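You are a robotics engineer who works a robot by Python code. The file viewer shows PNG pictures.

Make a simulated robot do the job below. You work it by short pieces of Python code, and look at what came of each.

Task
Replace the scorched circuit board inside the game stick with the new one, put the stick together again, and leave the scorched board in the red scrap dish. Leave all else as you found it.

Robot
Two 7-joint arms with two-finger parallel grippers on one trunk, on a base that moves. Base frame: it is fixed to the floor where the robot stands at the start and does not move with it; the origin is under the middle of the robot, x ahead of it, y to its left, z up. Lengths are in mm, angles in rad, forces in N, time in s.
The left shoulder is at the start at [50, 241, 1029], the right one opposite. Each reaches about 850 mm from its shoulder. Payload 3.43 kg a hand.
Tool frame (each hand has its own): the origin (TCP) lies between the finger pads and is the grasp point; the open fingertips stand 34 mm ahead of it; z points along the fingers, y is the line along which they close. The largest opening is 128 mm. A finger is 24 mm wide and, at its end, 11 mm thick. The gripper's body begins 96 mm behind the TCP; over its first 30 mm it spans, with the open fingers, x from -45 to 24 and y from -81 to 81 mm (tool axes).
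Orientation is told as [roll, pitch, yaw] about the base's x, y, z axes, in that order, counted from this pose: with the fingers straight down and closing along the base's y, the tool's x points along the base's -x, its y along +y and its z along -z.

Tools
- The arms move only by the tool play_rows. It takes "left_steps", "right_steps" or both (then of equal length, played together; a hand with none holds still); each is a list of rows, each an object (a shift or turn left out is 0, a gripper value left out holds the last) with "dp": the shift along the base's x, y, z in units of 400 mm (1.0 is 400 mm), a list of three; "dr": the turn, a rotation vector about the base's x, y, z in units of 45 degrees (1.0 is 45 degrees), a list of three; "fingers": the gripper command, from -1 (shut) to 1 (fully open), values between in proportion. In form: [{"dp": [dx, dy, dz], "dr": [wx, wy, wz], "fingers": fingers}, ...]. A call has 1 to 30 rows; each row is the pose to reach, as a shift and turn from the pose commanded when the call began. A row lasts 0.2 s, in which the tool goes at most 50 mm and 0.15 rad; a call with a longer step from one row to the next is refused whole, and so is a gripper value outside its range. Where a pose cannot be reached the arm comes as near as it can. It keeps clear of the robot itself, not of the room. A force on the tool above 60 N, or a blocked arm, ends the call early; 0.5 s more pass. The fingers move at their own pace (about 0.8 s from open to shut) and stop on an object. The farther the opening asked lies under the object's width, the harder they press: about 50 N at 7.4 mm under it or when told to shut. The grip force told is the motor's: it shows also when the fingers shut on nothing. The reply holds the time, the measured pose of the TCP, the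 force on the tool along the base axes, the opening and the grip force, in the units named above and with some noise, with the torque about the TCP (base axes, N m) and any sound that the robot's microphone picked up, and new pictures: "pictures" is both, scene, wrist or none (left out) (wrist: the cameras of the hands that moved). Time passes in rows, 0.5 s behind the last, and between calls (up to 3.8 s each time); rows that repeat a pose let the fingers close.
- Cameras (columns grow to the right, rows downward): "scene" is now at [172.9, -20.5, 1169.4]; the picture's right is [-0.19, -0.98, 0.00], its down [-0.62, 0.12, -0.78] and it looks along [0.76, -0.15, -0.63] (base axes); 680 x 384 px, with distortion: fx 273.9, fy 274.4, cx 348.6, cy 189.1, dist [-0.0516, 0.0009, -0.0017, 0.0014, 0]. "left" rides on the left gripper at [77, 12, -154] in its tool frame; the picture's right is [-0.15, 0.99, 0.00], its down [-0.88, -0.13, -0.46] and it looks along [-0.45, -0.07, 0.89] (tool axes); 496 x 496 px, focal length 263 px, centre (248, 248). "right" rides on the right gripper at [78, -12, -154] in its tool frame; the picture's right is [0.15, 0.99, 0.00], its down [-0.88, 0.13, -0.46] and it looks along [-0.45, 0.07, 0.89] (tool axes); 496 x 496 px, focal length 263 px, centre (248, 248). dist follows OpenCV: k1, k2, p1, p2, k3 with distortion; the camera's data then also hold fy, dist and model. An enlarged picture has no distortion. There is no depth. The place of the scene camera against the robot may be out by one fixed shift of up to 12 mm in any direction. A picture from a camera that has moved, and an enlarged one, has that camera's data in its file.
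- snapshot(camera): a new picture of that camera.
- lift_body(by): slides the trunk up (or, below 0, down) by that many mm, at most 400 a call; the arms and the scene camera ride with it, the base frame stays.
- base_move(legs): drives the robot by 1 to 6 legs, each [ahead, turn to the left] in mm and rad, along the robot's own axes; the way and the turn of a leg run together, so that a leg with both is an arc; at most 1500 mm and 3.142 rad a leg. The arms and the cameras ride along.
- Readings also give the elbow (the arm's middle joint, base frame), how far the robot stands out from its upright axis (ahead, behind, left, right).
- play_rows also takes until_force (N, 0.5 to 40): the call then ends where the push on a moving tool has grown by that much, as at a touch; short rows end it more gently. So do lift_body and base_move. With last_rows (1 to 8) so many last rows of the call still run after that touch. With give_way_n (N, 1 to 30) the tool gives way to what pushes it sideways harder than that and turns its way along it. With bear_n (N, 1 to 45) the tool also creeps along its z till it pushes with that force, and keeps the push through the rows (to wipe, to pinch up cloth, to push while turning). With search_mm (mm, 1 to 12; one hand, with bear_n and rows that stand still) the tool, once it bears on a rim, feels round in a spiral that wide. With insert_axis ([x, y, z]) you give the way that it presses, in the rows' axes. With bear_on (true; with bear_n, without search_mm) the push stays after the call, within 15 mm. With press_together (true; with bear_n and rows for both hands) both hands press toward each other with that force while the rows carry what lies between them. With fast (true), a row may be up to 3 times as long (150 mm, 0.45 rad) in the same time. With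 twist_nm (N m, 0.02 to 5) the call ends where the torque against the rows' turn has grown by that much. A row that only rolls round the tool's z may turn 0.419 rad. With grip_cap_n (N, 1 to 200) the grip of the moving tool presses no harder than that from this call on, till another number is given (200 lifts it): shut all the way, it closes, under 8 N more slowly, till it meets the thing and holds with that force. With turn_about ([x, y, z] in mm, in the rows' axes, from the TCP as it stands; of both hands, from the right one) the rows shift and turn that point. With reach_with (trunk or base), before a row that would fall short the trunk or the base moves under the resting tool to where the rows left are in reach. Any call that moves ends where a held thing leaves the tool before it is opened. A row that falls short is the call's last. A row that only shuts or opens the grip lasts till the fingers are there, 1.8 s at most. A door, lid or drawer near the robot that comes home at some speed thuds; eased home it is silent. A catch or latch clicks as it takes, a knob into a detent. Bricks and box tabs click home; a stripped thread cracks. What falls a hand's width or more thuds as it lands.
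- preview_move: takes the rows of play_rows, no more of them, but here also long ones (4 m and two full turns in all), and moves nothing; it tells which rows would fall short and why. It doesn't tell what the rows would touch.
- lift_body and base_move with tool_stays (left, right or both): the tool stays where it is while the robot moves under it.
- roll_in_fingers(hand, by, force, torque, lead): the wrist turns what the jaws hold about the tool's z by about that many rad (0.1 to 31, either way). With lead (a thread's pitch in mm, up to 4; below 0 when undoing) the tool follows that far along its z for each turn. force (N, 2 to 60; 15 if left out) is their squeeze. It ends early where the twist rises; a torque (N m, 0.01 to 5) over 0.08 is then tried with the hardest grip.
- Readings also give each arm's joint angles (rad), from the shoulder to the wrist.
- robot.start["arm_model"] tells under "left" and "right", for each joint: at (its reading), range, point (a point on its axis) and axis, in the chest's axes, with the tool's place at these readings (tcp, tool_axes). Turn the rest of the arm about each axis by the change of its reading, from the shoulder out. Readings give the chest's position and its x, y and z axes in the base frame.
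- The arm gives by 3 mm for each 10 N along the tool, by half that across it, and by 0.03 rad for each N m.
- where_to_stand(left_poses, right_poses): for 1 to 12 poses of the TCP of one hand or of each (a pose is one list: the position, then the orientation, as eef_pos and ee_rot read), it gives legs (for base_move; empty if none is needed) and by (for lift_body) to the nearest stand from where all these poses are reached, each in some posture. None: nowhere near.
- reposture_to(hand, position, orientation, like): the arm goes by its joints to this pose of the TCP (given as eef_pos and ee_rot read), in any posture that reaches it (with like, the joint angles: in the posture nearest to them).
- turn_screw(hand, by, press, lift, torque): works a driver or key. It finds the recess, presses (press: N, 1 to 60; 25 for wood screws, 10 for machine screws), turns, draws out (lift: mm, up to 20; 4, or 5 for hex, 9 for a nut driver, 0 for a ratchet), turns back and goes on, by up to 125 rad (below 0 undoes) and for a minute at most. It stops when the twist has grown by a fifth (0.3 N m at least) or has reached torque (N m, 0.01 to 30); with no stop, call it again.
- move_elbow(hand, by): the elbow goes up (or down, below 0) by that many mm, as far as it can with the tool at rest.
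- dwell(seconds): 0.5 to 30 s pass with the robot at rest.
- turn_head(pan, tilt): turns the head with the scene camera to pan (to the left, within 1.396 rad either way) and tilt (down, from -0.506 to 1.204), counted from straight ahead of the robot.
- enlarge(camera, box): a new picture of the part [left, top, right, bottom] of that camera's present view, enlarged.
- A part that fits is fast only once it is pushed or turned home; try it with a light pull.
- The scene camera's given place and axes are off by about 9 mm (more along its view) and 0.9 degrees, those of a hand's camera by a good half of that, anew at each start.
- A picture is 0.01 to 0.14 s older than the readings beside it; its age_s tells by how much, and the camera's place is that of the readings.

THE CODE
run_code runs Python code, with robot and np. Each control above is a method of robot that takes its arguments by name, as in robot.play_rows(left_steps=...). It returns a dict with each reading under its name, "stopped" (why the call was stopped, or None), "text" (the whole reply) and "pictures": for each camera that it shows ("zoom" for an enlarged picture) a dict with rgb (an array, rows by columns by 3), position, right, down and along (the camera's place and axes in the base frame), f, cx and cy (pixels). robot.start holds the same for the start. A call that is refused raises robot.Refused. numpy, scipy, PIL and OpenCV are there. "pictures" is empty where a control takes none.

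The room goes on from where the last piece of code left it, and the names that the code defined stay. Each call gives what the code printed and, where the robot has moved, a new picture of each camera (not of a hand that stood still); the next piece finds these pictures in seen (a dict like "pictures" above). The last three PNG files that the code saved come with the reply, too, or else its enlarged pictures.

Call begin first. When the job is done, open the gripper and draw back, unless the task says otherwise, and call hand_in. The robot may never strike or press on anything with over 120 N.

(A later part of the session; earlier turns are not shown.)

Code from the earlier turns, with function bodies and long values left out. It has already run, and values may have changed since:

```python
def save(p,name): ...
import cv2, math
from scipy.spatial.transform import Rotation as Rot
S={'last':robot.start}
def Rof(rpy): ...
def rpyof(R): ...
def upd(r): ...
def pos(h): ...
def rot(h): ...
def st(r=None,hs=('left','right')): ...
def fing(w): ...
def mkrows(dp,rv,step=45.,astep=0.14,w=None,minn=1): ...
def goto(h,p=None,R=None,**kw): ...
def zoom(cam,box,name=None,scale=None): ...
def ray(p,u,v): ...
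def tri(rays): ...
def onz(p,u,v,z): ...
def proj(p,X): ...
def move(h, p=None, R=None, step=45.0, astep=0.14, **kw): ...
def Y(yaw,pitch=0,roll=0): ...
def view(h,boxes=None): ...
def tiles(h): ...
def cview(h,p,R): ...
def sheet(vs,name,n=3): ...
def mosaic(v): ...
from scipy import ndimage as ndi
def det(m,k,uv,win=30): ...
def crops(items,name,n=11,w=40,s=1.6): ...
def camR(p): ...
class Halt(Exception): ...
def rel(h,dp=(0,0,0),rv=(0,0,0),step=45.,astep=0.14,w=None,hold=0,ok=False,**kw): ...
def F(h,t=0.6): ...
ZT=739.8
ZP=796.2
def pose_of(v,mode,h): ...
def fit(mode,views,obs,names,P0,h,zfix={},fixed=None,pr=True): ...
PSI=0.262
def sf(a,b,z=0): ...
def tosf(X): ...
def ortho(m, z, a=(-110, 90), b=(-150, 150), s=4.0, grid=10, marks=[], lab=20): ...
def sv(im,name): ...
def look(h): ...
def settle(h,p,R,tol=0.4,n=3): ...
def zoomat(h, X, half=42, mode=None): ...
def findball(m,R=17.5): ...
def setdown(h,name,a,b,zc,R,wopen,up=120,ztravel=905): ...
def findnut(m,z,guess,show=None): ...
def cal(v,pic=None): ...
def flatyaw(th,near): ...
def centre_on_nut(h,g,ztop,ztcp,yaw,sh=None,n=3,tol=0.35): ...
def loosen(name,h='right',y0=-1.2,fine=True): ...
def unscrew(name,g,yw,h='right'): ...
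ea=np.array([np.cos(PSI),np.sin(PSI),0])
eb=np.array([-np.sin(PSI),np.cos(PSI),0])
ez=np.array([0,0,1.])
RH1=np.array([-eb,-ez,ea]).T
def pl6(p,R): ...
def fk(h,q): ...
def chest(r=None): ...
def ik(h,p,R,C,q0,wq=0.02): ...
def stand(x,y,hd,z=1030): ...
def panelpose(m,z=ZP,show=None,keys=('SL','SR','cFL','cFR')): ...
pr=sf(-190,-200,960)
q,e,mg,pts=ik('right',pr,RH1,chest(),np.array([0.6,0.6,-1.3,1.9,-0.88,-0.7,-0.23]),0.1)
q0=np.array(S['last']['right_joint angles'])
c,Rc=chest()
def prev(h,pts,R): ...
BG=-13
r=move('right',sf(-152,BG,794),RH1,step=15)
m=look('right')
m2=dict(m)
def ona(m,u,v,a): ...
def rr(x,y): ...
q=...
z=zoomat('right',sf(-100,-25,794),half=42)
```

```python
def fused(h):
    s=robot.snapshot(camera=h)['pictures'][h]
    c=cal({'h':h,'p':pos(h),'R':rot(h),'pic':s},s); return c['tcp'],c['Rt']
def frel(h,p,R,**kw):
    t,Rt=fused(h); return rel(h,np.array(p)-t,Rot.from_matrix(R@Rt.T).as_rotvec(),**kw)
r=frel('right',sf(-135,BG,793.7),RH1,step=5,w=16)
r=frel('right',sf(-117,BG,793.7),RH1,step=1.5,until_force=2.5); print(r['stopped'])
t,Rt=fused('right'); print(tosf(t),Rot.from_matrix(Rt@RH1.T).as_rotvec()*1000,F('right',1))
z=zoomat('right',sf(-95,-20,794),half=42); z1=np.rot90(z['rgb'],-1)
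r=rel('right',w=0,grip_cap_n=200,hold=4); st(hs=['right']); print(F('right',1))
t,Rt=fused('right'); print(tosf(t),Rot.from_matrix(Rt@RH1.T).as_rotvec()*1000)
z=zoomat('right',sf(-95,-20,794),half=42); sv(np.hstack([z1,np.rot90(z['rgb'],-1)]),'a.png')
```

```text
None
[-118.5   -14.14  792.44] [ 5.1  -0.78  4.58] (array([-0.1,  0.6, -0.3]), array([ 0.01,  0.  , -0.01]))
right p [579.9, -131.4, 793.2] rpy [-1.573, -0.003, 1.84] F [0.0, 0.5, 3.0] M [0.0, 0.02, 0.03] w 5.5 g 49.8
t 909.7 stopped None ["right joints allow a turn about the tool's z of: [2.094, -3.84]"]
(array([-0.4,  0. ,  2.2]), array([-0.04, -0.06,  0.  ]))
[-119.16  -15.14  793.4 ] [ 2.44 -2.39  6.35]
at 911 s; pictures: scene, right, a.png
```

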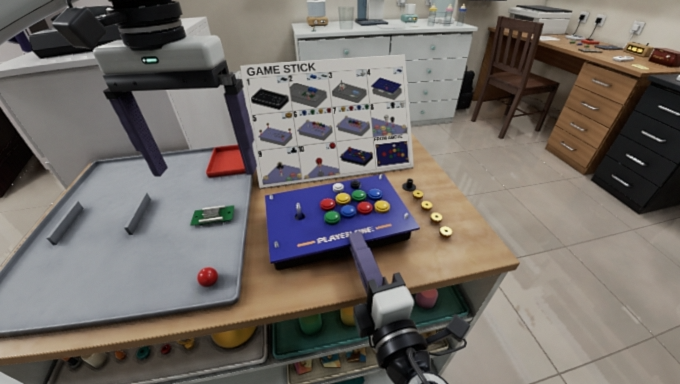

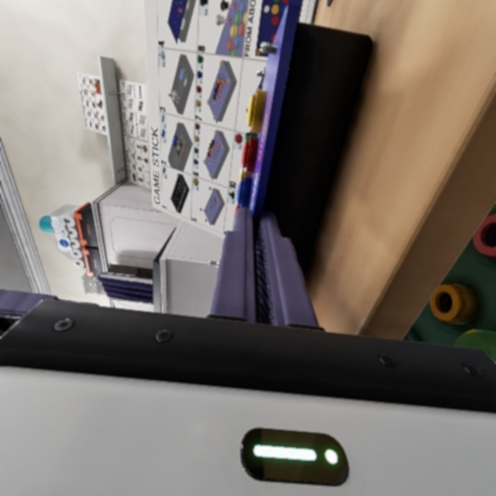

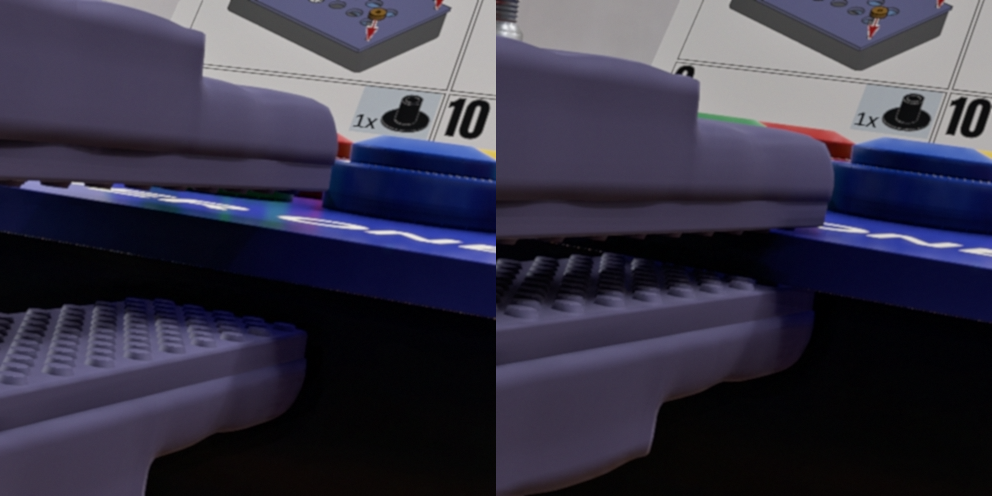

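```python
r=move('left',sf(-10,40,960),Y(-0.9)); m=look('left'); print(panelpose(m))
sv(ortho(m,ZP,a=(-130,90),b=(-150,150),s=4),'a.png')
sv(ortho(m,ZP+9,a=(-130,-60),b=(-50,30),s=8,lab=10),'b.png')
```

```text
{'SL': array([ 0.66, -0.2 ]), 'SR': array([ 0.4 , -0.41]), 'cFL': array([ 0.99, -0.72]), 'cFR': array([ 0.37, -1.15])}
at 913 s; pictures: scene, left, a.png, b.png
```

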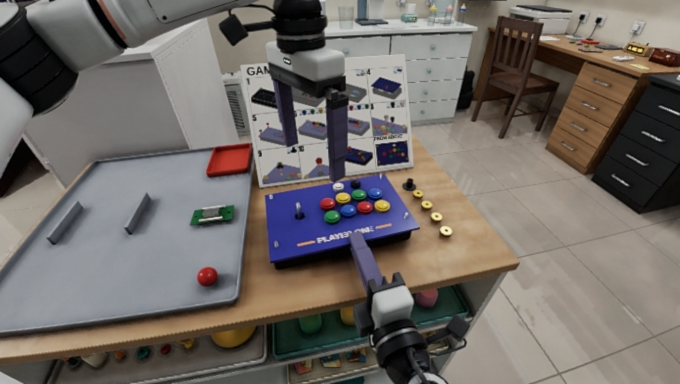

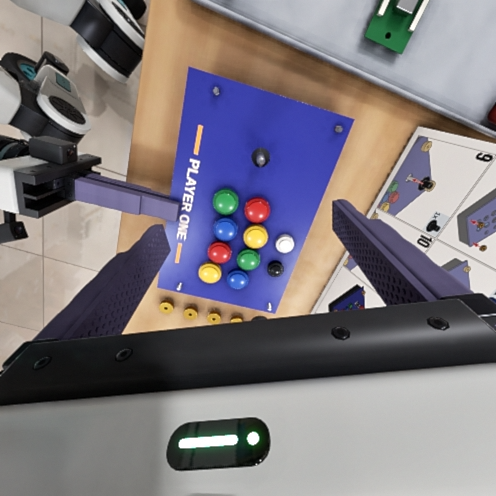

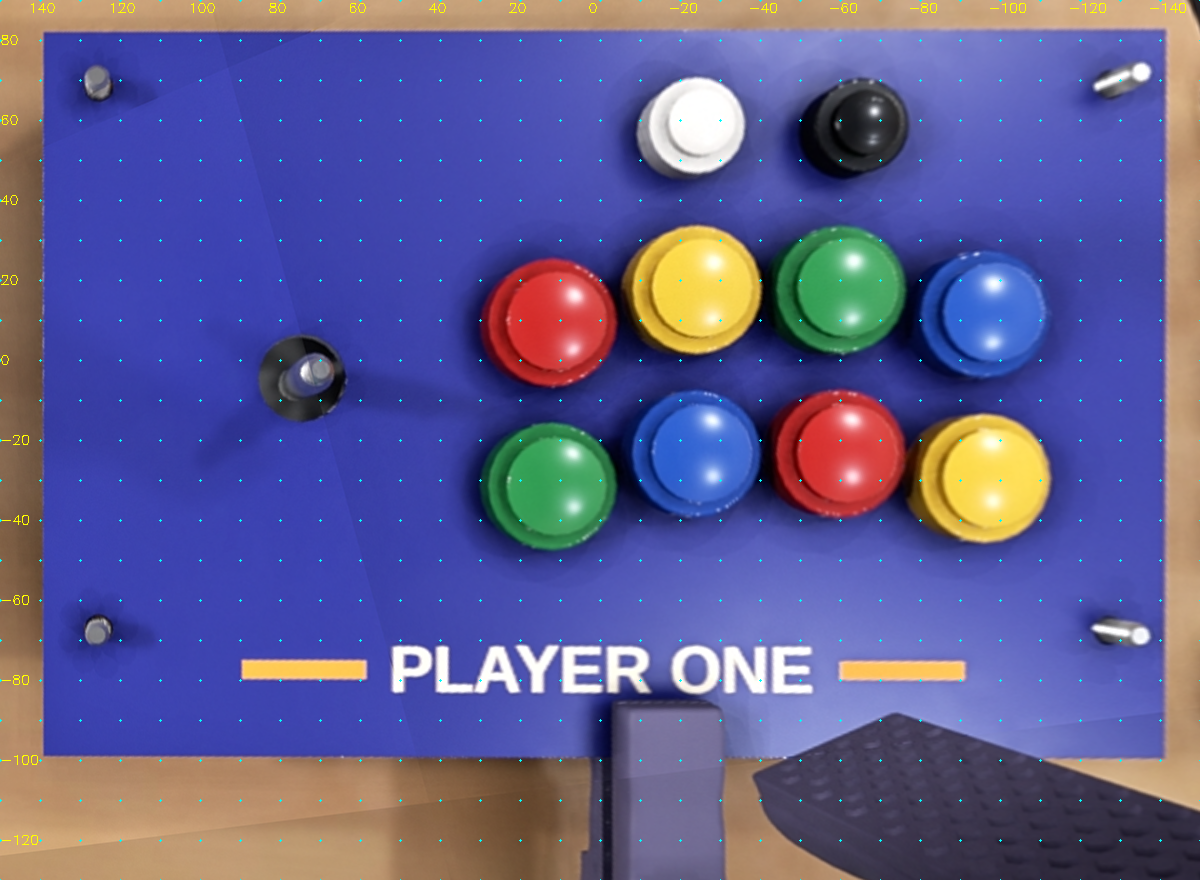

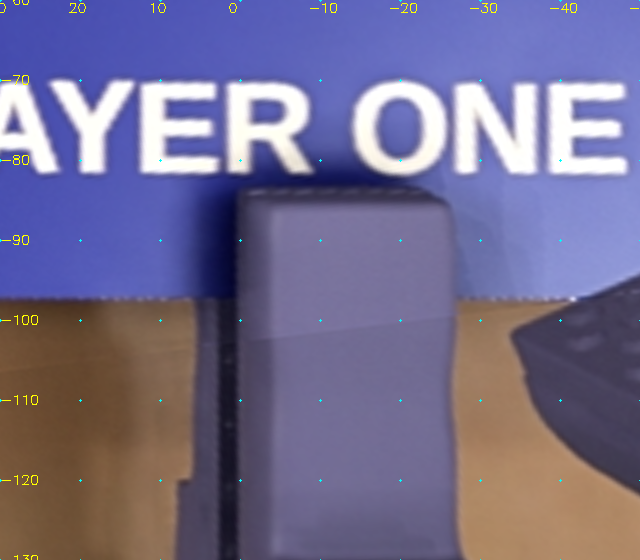

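```python
r=rel('right',w=14,hold=3)
r=rel('right',3.5*ea+0.4*ez,step=0.7,until_force=2); print(r['stopped'])
r=rel('right',w=0,hold=4); st(hs=['right']); print(F('right',1.5))
t,Rt=fused('right'); print(tosf(t),Rot.from_matrix(Rt@RH1.T).as_rotvec()*1000)
SEAT=(t.copy(),Rt.copy(),pos('right').copy(),rot('right').copy())
mseatR=look('right'); mseatL=look('left')
def side(m,name,crop=None):
    im=np.ascontiguousarray(np.rot90(m['rgb'],-1))[560:1120]
    if name: sv(im,name)
    return im
s0=side(mseatR,None)
for i in range(2):
    r=rel('right',[0,0,2],step=0.5,until_force=10); print(r['stopped'],tosf(pos('right')),F('right',1.5),r['right_gripper_width'])
m=look('right'); sv(np.vstack([s0,side(m,None)]),'a.png')
sv(ortho(mseatL,ZP,a=(-130,-60),b=(-50,30),s=8,lab=10),'b.png')
```

```text
stopped in row 6 (right hand): the force on the tool changed by as much as was asked; the commanded pose now lies on the row's line, as far along as the tool got
right p [582.3, -129.4, 793.9] rpy [-1.572, -0.003, 1.838] F [-0.6, -1.0, 3.5] M [-0.04, 0.15, 0.01] w 5.7 g 50.1
t 918.5 stopped None ["right joints allow a turn about the tool's z of: [2.094, -3.84]"]
(array([ 0.2, -0.1,  3.7]), array([-0.05,  0.15,  0.02]))
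[-116.04  -13.94  793.71] [ 1.37 -1.27  4.79]
None [-116.99  -14.65  793.5 ] (array([-0.2, -0.7, -2.3]), array([-0.08,  0.05, -0.07])) 5.7
None [-116.3   -14.01  795.  ] (array([-1.4, -0.5, -3.5]), array([-0.14,  0.35,  0.04])) 5.7
at 927 s; pictures: scene, a.png, b.png
```

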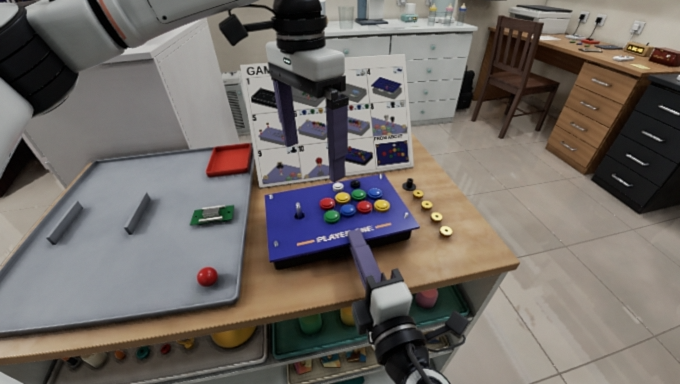

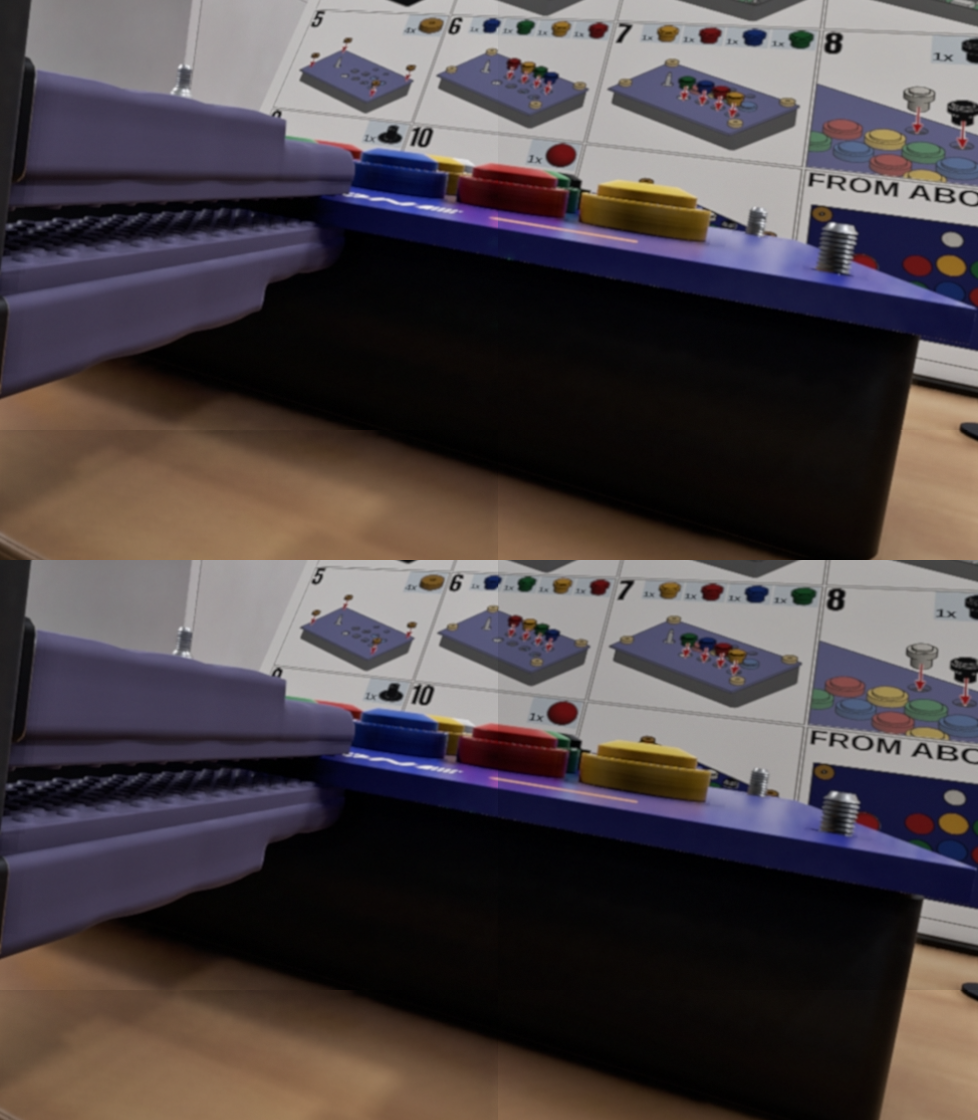

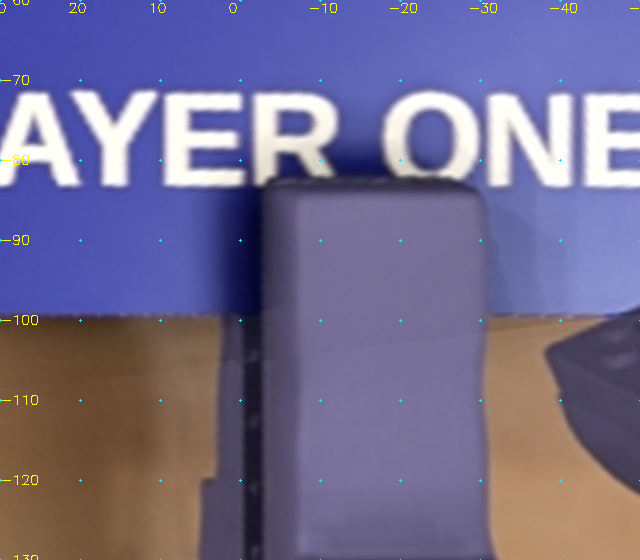

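```python
r=rel('right',[0,0,-3.2],step=0.5); print(tosf(pos('right')),F('right',1))
r=rel('right',w=14,hold=3)
r=rel('right',-1.6*ea,step=0.8)
r=rel('right',w=0,hold=4); st(hs=['right']); print(F('right',1.5))
t,Rt=fused('right'); print(tosf(t),Rot.from_matrix(Rt@RH1.T).as_rotvec()*1000)
SEAT=(t.copy(),Rt.copy(),pos('right').copy(),rot('right').copy())
mseatR=look('right'); mseatL=look('left'); print(panelpose(mseatL))
sv(ortho(mseatL,ZP,a=(-130,-60),b=(-50,30),s=8,lab=10),'b.png')
```

```text
[-117.26  -13.33  793.2 ] (array([-0.6, -0.4, -1.9]), array([-0.06,  0.02,  0.02]))
right p [583.1, -129.5, 792.9] rpy [-1.571, 0.001, 1.839] F [0.7, 1.2, 0.2] M [0.03, -0.03, -0.02] w 5.8 g 49.5
t 932.9 stopped None ["right joints allow a turn about the tool's z of: [2.094, -3.84]"]
(array([-0.5, -0.1, -0.5]), array([-0.08,  0.18,  0.06]))
[-116.4   -13.67  793.1 ] [-1.19 -1.28  5.47]
{'SL': array([0.74, 0.32]), 'SR': array([0.48, 0.09]), 'cFL': array([ 1.09, -0.16]), 'cFR': array([ 0.41, -0.64])}
at 935 s; pictures: scene, b.png
```

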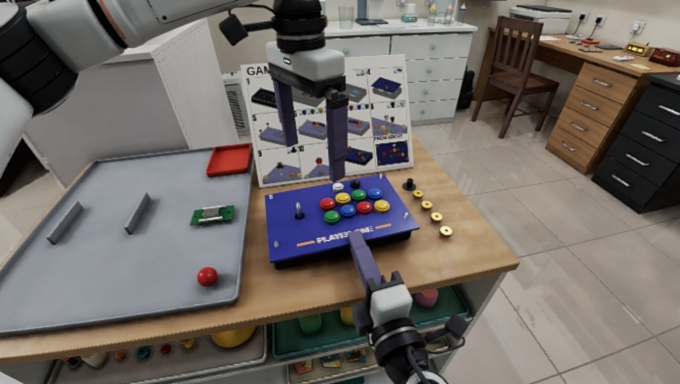

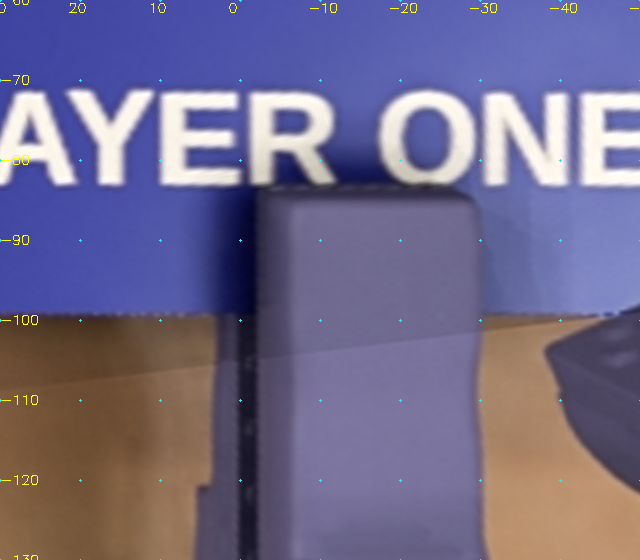

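```python
ims=[side(mseatR,None)]
LIFT=[]
for d in (5,5,6):
    r=rel('right',[0,0,d],step=0.7,until_force=8); print(r['stopped'],tosf(pos('right')),r['right_ee_rot'],F('right',1.5),r['right_gripper_width'])
    m=look('right'); ims.append(side(m,None)); LIFT.append(m)
    if r['stopped']: break
sv(np.vstack([im[80:480] for im in ims]),'a.png')
```

```text
None [-118.31  -14.19  796.4 ] [-1.558, 0.001, 1.839] (array([ 0.8,  0. , -4.6]), array([-0.14,  0.44, -0.01])) 5.8
None [-117.08  -15.76  801.3 ] [-1.559, 0.001, 1.837] (array([-0.4, -0.2, -5.3]), array([-0.14,  0.41, -0.01])) 5.8
None [-117.48  -14.93  808.3 ] [-1.559, 0.001, 1.839] (array([-0.4,  0. , -3.8]), array([-0.13,  0.43, -0.02])) 5.8
at 948 s; pictures: scene, right, a.png
```

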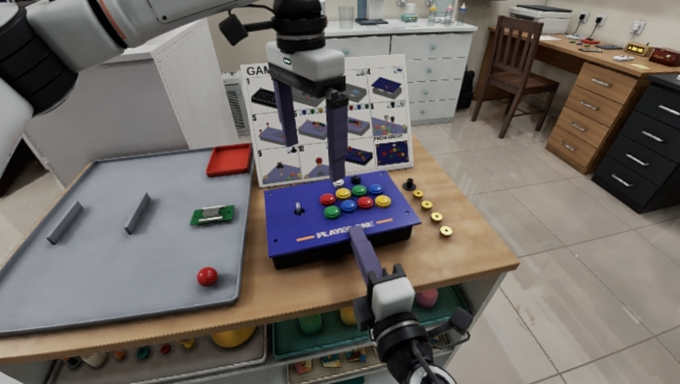

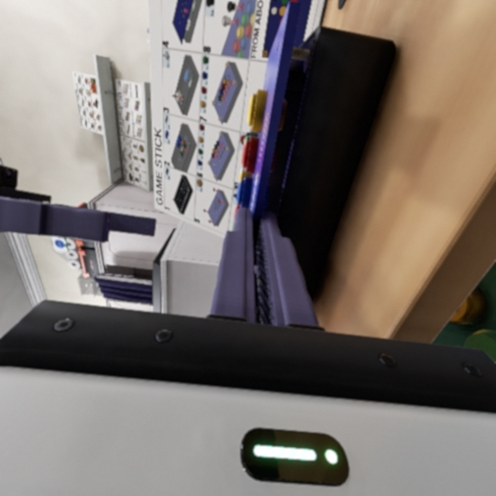

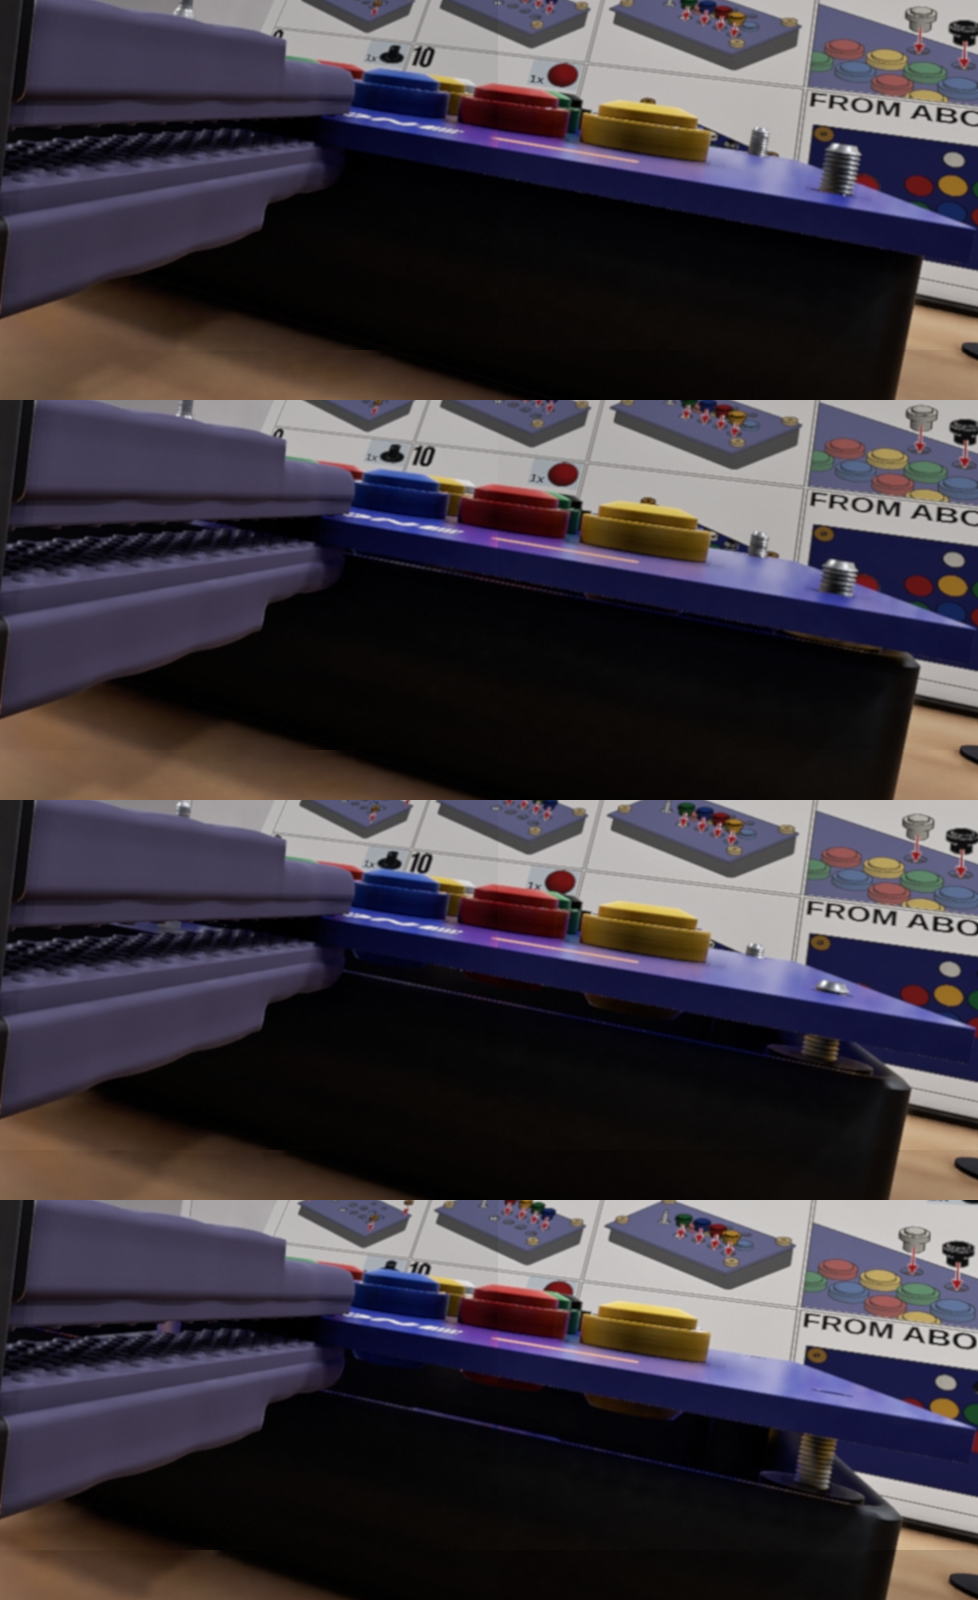

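```python
OFFSTUD=(fused('right'),look('right'),look('left')); print(tosf(OFFSTUD[0][0]),Rot.from_matrix(OFFSTUD[0][1]@RH1.T).as_rotvec()*1000)
r=rel('left',[0,0,40])
r=rel('right',[0,0,30],step=1.5,until_force=4); print(r['stopped'],tosf(pos('right')))
if r['stopped']: raise Halt('x')
r=rel('right',[0,0,30],step=3,until_force=4); print(r['stopped'],tosf(pos('right')))
mhi=look('right'); sv(side(mhi,None),'a.png')
print(r['right_joint angles'])
q=np.array(r['right_joint angles'])
for b in (-80,-150,-220,-290,-360):
    q,e,mg,pts=ik('right',sf(-117,b,868),RH1,chest(),q,0.02); print(b,q,round(mg,2),pts[3])
```

```text
[-116.46  -14.59  808.25] [-4.69 12.29  5.28]
None [-118.19  -14.12  838.5 ]
None [-117.6   -13.86  868.3 ]
[0.712, 0.326, -1.421, 2.096, -0.649, -1.047, -0.271]
-80 [ 0.68  0.5  -1.29  2.13 -0.59 -0.88 -0.26] 0.39 [ 230.76 -373.94 -214.85]
-150 [ 0.68  0.67 -1.19  2.1  -0.54 -0.69 -0.2 ] 0.41 [ 215.13 -420.05 -192.89]
-220 [ 0.67  0.81 -1.09  2.02 -0.52 -0.48 -0.11] 0.49 [ 199.21 -452.45 -171.96]
-290 [ 0.65  0.88 -0.96  1.89 -0.53 -0.26 -0.03] 0.62 [ 186.13 -469.76 -160.27]
-360 [ 0.63  0.9  -0.83  1.71 -0.53 -0.03 -0.01] 0.8 [ 181.32 -473.83 -158.42]
at 957 s; pictures: scene, right, left, a.png
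```

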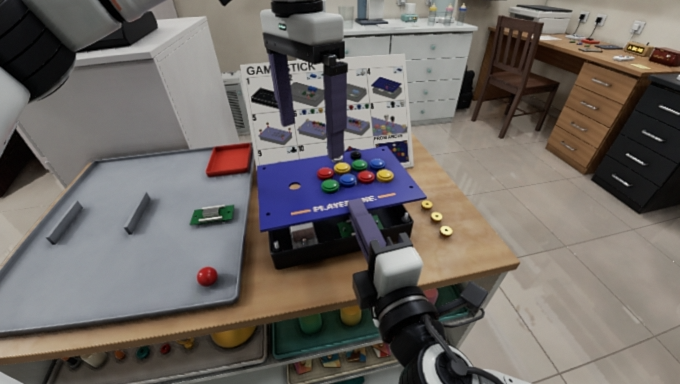

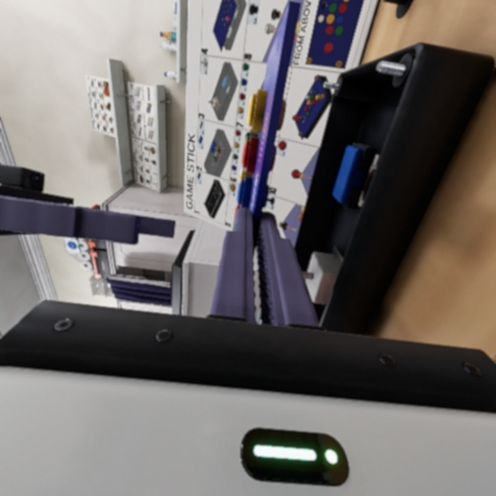

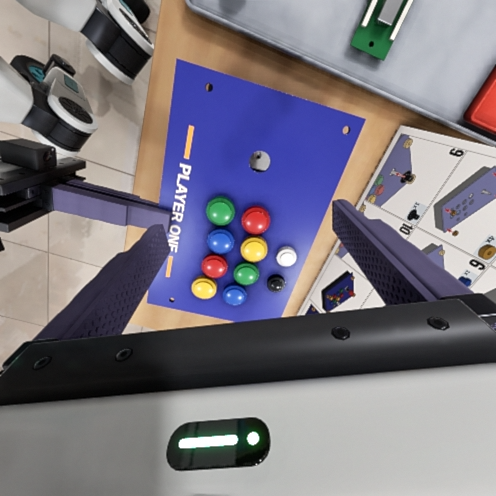

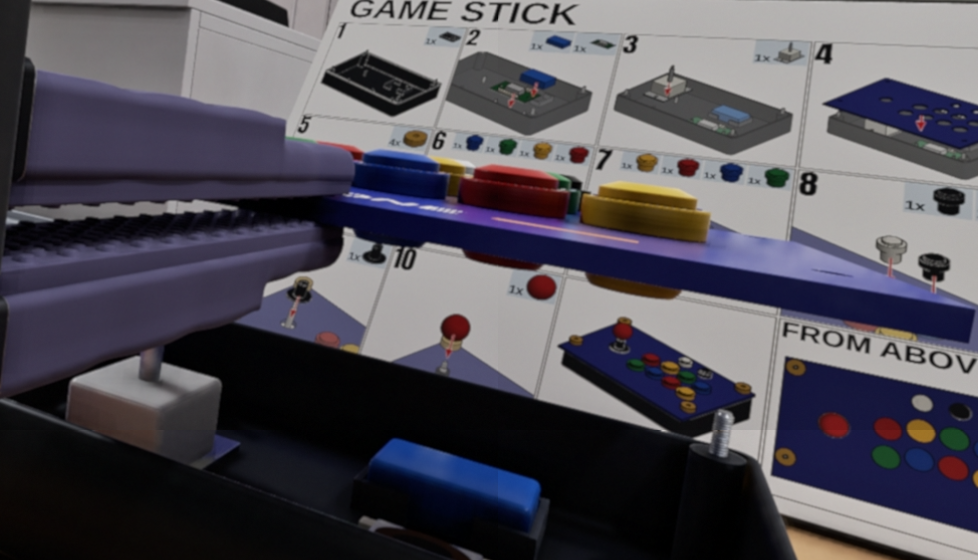

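```python
def smooth(h,dp,rv=(0,0,0),n=20,**kw):
    rows=[]
    for i in range(1,n+1):
        t=i/n; s=t*t*(3-2*t)
        rows.append({'dp':list(np.array(dp,float)*s/400),'dr':list(np.array(rv,float)*s/(np.pi/4))})
    r=upd(robot.play_rows(**{h+'_steps':rows},**kw))
    if 'out of reach' in r['text'] or r['stopped']: st(r,[h]); raise Halt('short')
    return r
PARK=-286*eb-12*ez-8*ea
r=smooth('right',PARK,n=28); print(tosf(pos('right')),r['right_ee_rot'],r['right_joint angles'],F('right',1))
r=move('left',sf(-20,-40,900),Y(-0.9)); m1=look('left'); print(r['left_joint angles'])
r=move('left',sf(-20,-50,885),Y(PSI)); m2=look('left'); print(r['left_joint angles'])
save(m1,'a.png');save(m2,'b.png')
```

```text
[-126.32 -301.94  858.3 ] [-1.573, -0.006, 1.832] [0.672, 0.923, -1.03, 1.871, -0.801, -0.26, 0.271] (array([-0.2, -0.1, -3.8]), array([-0.12,  0.4 ,  0.01]))
[1.813, 0.403, -1.642, 1.25, 1.777, -1.667, 0.26]
[1.822, 0.361, -1.721, 1.225, 1.808, -1.599, 1.414]
at 970 s; pictures: scene, right, left, a.png, b.png
```

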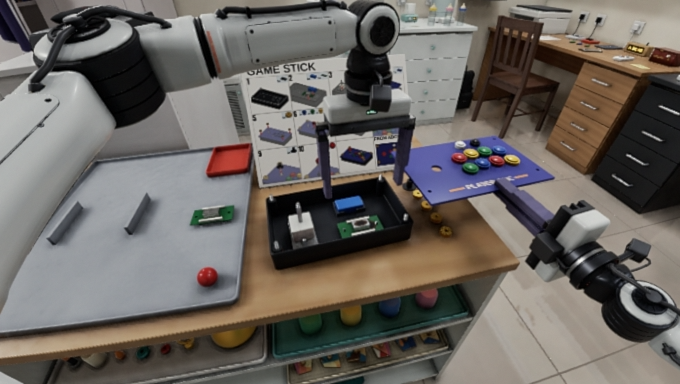

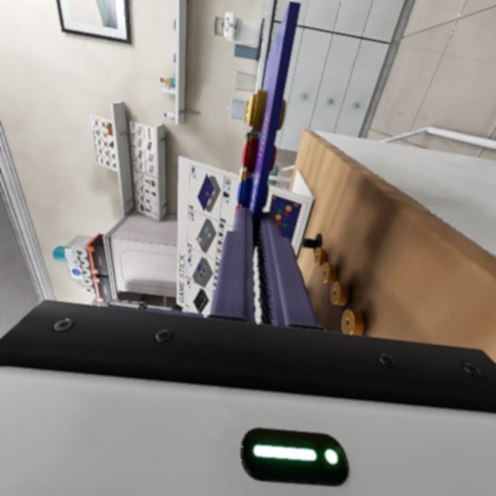

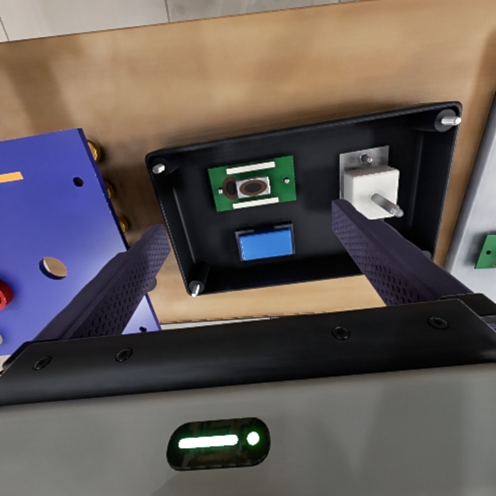

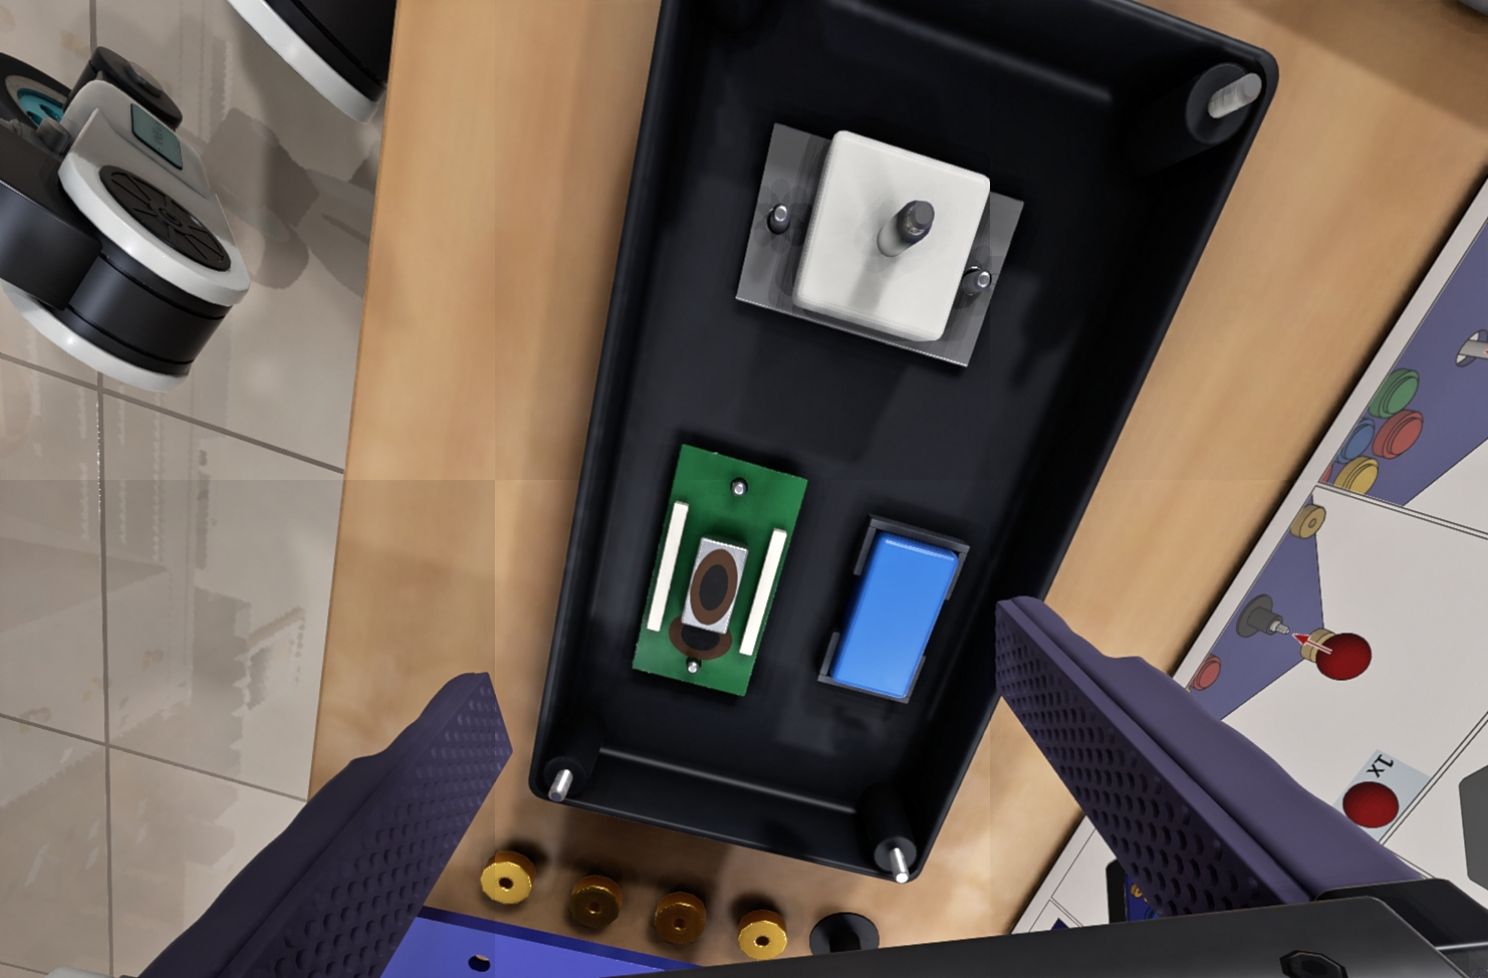

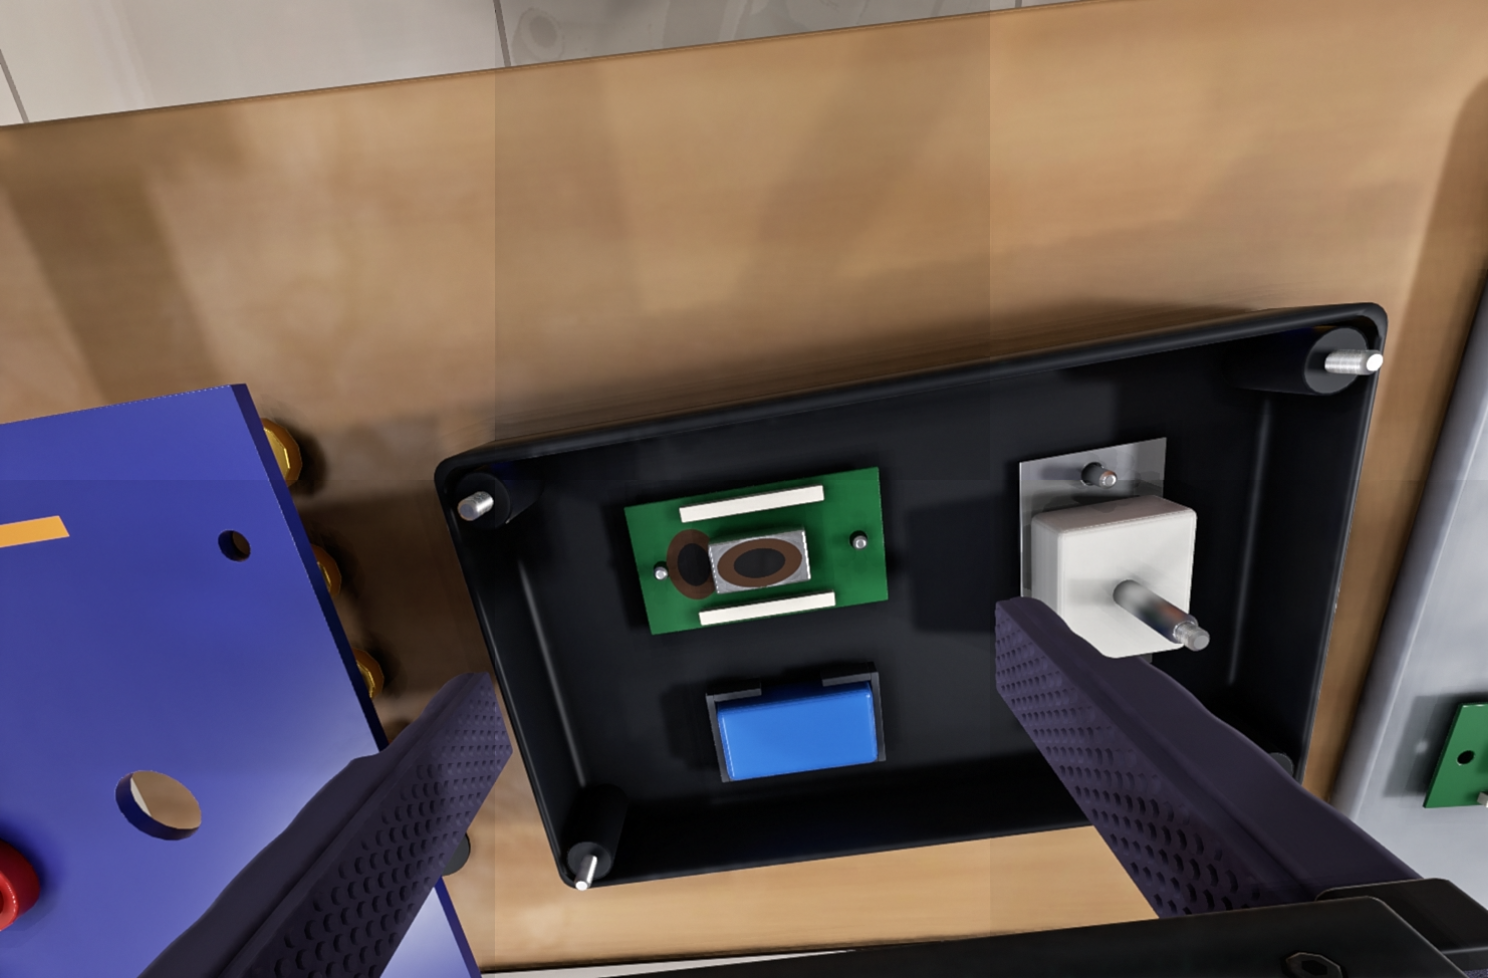

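```python
pts={'pinL':((739,489),(860,543)),'pinR':((692,667),(660,574)),'cFL':((682,444),(878,467)),'cBL':((807,479),(888,599)),'cFR':((632,668),(625,507)),'cBR':((744,696),(652,634)),
'blkFL':((701,540),(805,533)),'blkBL':((747,548),(810,578)),'blkFR':((683,623),(709,545)),'blkBR':((726,633),(717,592)),'spot':((714,586),(760,563)),
'sBR':((902,877),(582,885)),'sFR':((557,795),(464,511)),'shaft':((918,213),(1199,638)),'batFL':((882,540),(870,690)),'wFL':((676,503),(823,490))}
OB={}
for k,(q1,q2) in pts.items():
    X,e=tri([ray(m1,*q1),ray(m2,*q2)]); OB[k]=tosf(X); print(k,tosf(X),e)
sv(np.vstack([ortho(m,752.5,a=(-70,10),b=(-115,5),s=8,lab=10) for m in (m1,m2)]),'a.png')
```

```text
pinL [-29.79  -9.81 753.97] [0.02, 0.02]
pinR [-29.99 -83.19 754.52] [0.19, 0.19]
cFL [-54.08  -0.72 748.96] [0.02, 0.02]
cBL [ -5.82  -0.54 748.54] [0.18, 0.18]
cFR [-54.31 -91.64 750.3 ] [0.3, 0.3]
cBR [ -5.59 -92.19 748.73] [0.18, 0.18]
blkFL [-38.86 -29.32 764.8 ] [0.06, 0.06]
blkBL [-21.28 -29.16 758.63] [0.2, 0.2]
blkFR [-38.34 -63.54 759.73] [0.44, 0.44]
blkBR [-20.76 -63.69 758.09] [0.3, 0.3]
spot [-29.79 -46.23 760.04] [0.15, 0.15]
sBR [  70.56 -129.39  800.75] [0.08, 0.08]
sFR [ -68.77 -130.68  798.11] [0.26, 0.26]
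shaft [ -6.03  76.39 825.07] [0.27, 0.27]
batFL [ 25.86 -11.99 760.46] [0.57, 0.57]
wFL [-50.85 -20.82 755.92] [0.43, 0.43]
at 970 s; pictures: a.png
```

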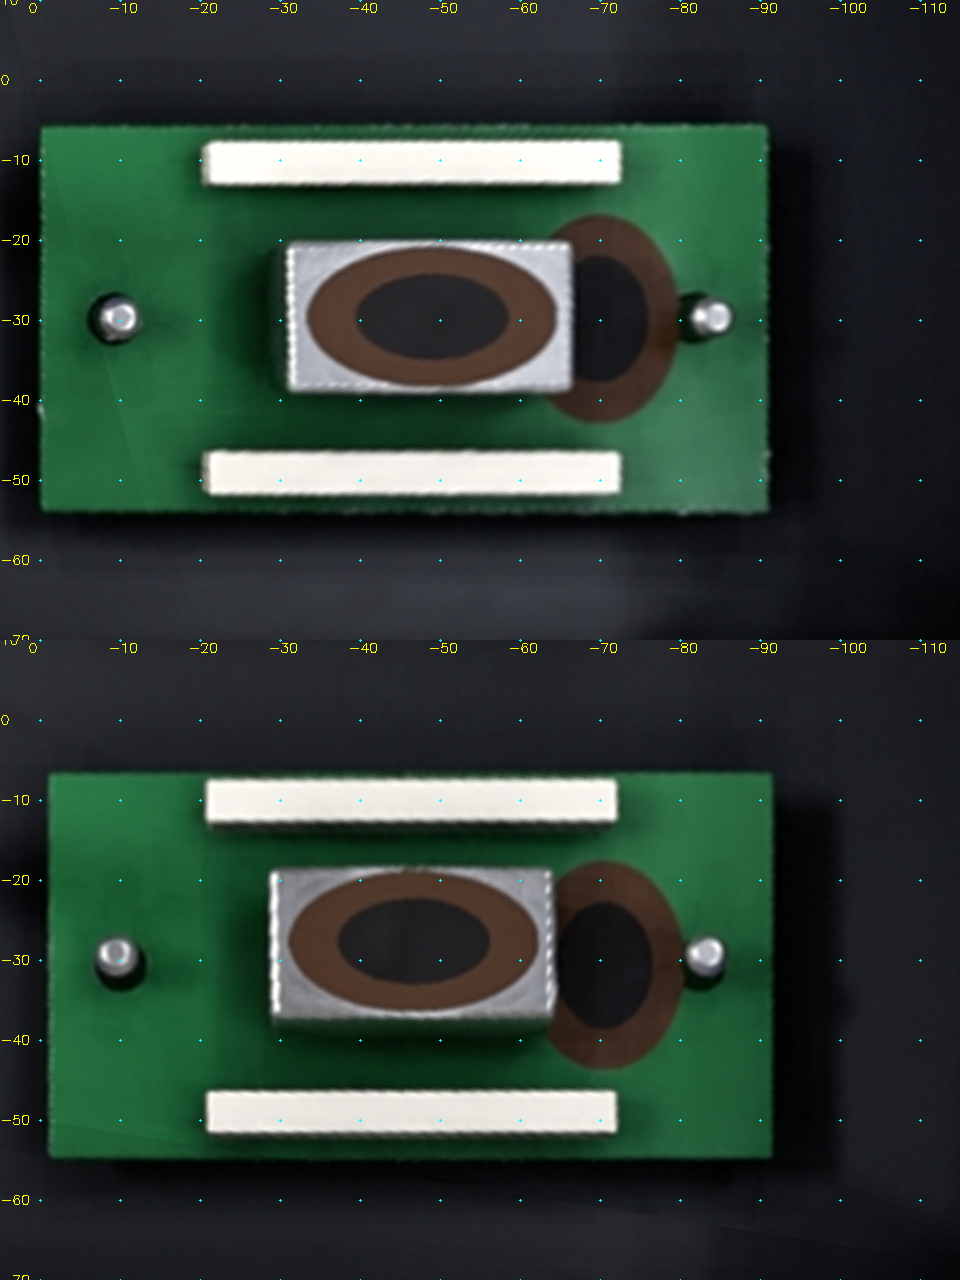

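```python
from scipy.optimize import minimize
def findboard(m,z,guess,th0=0.,show=None,marks=[]):
    a0,b0=guess[:2]; s=8.; Ra,Rb=42,62
    im=ortho(m,z,a=(a0-Ra,a0+Ra),b=(b0-Rb,b0+Rb),s=s,grid=0); f=im.astype(float)
    gr=(f[...,1]-0.5*(f[...,0]+f[...,2]))
    mk=(gr>0.5*np.percentile(gr[gr>12],50)).astype(np.uint8)
    lab,n=ndi.label(mk); sz=ndi.sum(mk,lab,range(1,n+1)); keep=np.isin(lab,1+np.nonzero(sz>1500)[0])
    yy,xx=np.nonzero(keep); A=a0+Ra-(yy+.5)/s; Bq=b0+Rb-(xx+.5)/s
    (ca,cb),(w1,w2),ang=cv2.minAreaRect(np.stack([A,Bq],1).astype(np.float32))
    th=np.radians(ang); th=(th+np.pi/4)%(np.pi/2)-np.pi/4
    g=cv2.GaussianBlur(gr,(0,0),1.5); gx=np.gradient(g,axis=1); gy=np.gradient(g,axis=0)
    tl=np.concatenate([np.linspace(-43,-28,20),np.linspace(28,43,20)]); ts=np.linspace(-22,22,40)
    L=np.concatenate([np.stack([tl*0+24,tl,tl*0+1,tl*0],1),np.stack([tl*0-24,tl,tl*0-1,tl*0],1),np.stack([ts,ts*0+45,ts*0,ts*0+1],1),np.stack([ts,ts*0-45,ts*0,ts*0-1],1)])
    def T(x,p,q): return x[0]+x[3]*(p*np.cos(x[2])-q*np.sin(x[2])),x[1]+x[3]*(p*np.sin(x[2])+q*np.cos(x[2]))
    def score(x):
        A,Bq=T(x,L[:,0],L[:,1]); yy=(a0+Ra-A)*s-.5; xx=(b0+Rb-Bq)*s-.5
        v=ndi.map_coordinates(gy,[yy,xx],order=1)*L[:,2]+ndi.map_coordinates(gx,[yy,xx],order=1)*L[:,3]
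        return -np.mean(np.sqrt(np.clip(v,0,None)+0.05))
    x0=np.array([ca,cb,th,max(w1,w2)/90.])
    o=minimize(score,x0,method='Nelder-Mead',options=dict(initial_simplex=np.vstack([x0,x0+np.diag([.2,.2,.005,.004])]),xatol=1e-3,fatol=1e-5)).x
    if show is not None:
        hs=[T(o,0,q)+(3,) for q in (36,-36)]
        im2=ortho(m,z,a=(a0-Ra,a0+Ra),b=(b0-Rb,b0+Rb),s=s,grid=0,marks=hs+marks)
        A,Bq=T(o,np.array([24,24,-24,-24.]),np.array([45,-45,-45,45.]))
        pts=np.stack([(b0+Rb-Bq)*s-.5,(a0+Ra-A)*s-.5],1)
        cv2.polylines(im2,[np.round(pts*8).astype(np.int32)],True,(255,0,255),1,cv2.LINE_AA,3); show.append(im2)
    cam=tosf(m['position']); k=1/o[3]
    return dict(c=o[:2],th=o[2],scale=o[3],c3=cam+(np.array([o[0],o[1],z])-cam)*k)
ZB=753.
for m in (m1,m2): print(findboard(m,ZB,(-30,-46)))
r=move('left',sf(-30,-46.2,850),Y(PSI),w=40)
r=move('left',sf(-30,-46.2,806),Y(PSI),step=8)
sh=[]; m=zoomat('left',sf(-30,-46,ZB),half=83); f=findboard(m,ZB,(-30,-46),show=sh); print(f,tosf(m['tcp']),Rot.from_matrix(m['Rt']@Y(PSI).T).as_rotvec()*1000)
sv(sh[0],'a.png'); save(m,'b.png')
```

```text
{'c': array([-29.86, -45.44]), 'th': np.float64(5.7790766403420816e-05), 'scale': np.float64(1.0083585767593686), 'c3': array([-29.93, -44.74, 755.53])}
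{'c': array([-30.84, -46.37]), 'th': np.float64(4.866866905657998e-06), 'scale': np.float64(1.0041613263451659), 'c3': array([-31.13, -46.34, 754.19])}
{'c': array([-34.05, -45.87]), 'th': np.float64(0.005659782793611761), 'scale': np.float64(1.0060226239088215), 'c3': array([-34.51, -45.8 , 754.25])} [-30.3  -47.02 805.69] [-1.43 -2.22  2.65]
at 972 s; pictures: scene, left, a.png, b.png
```

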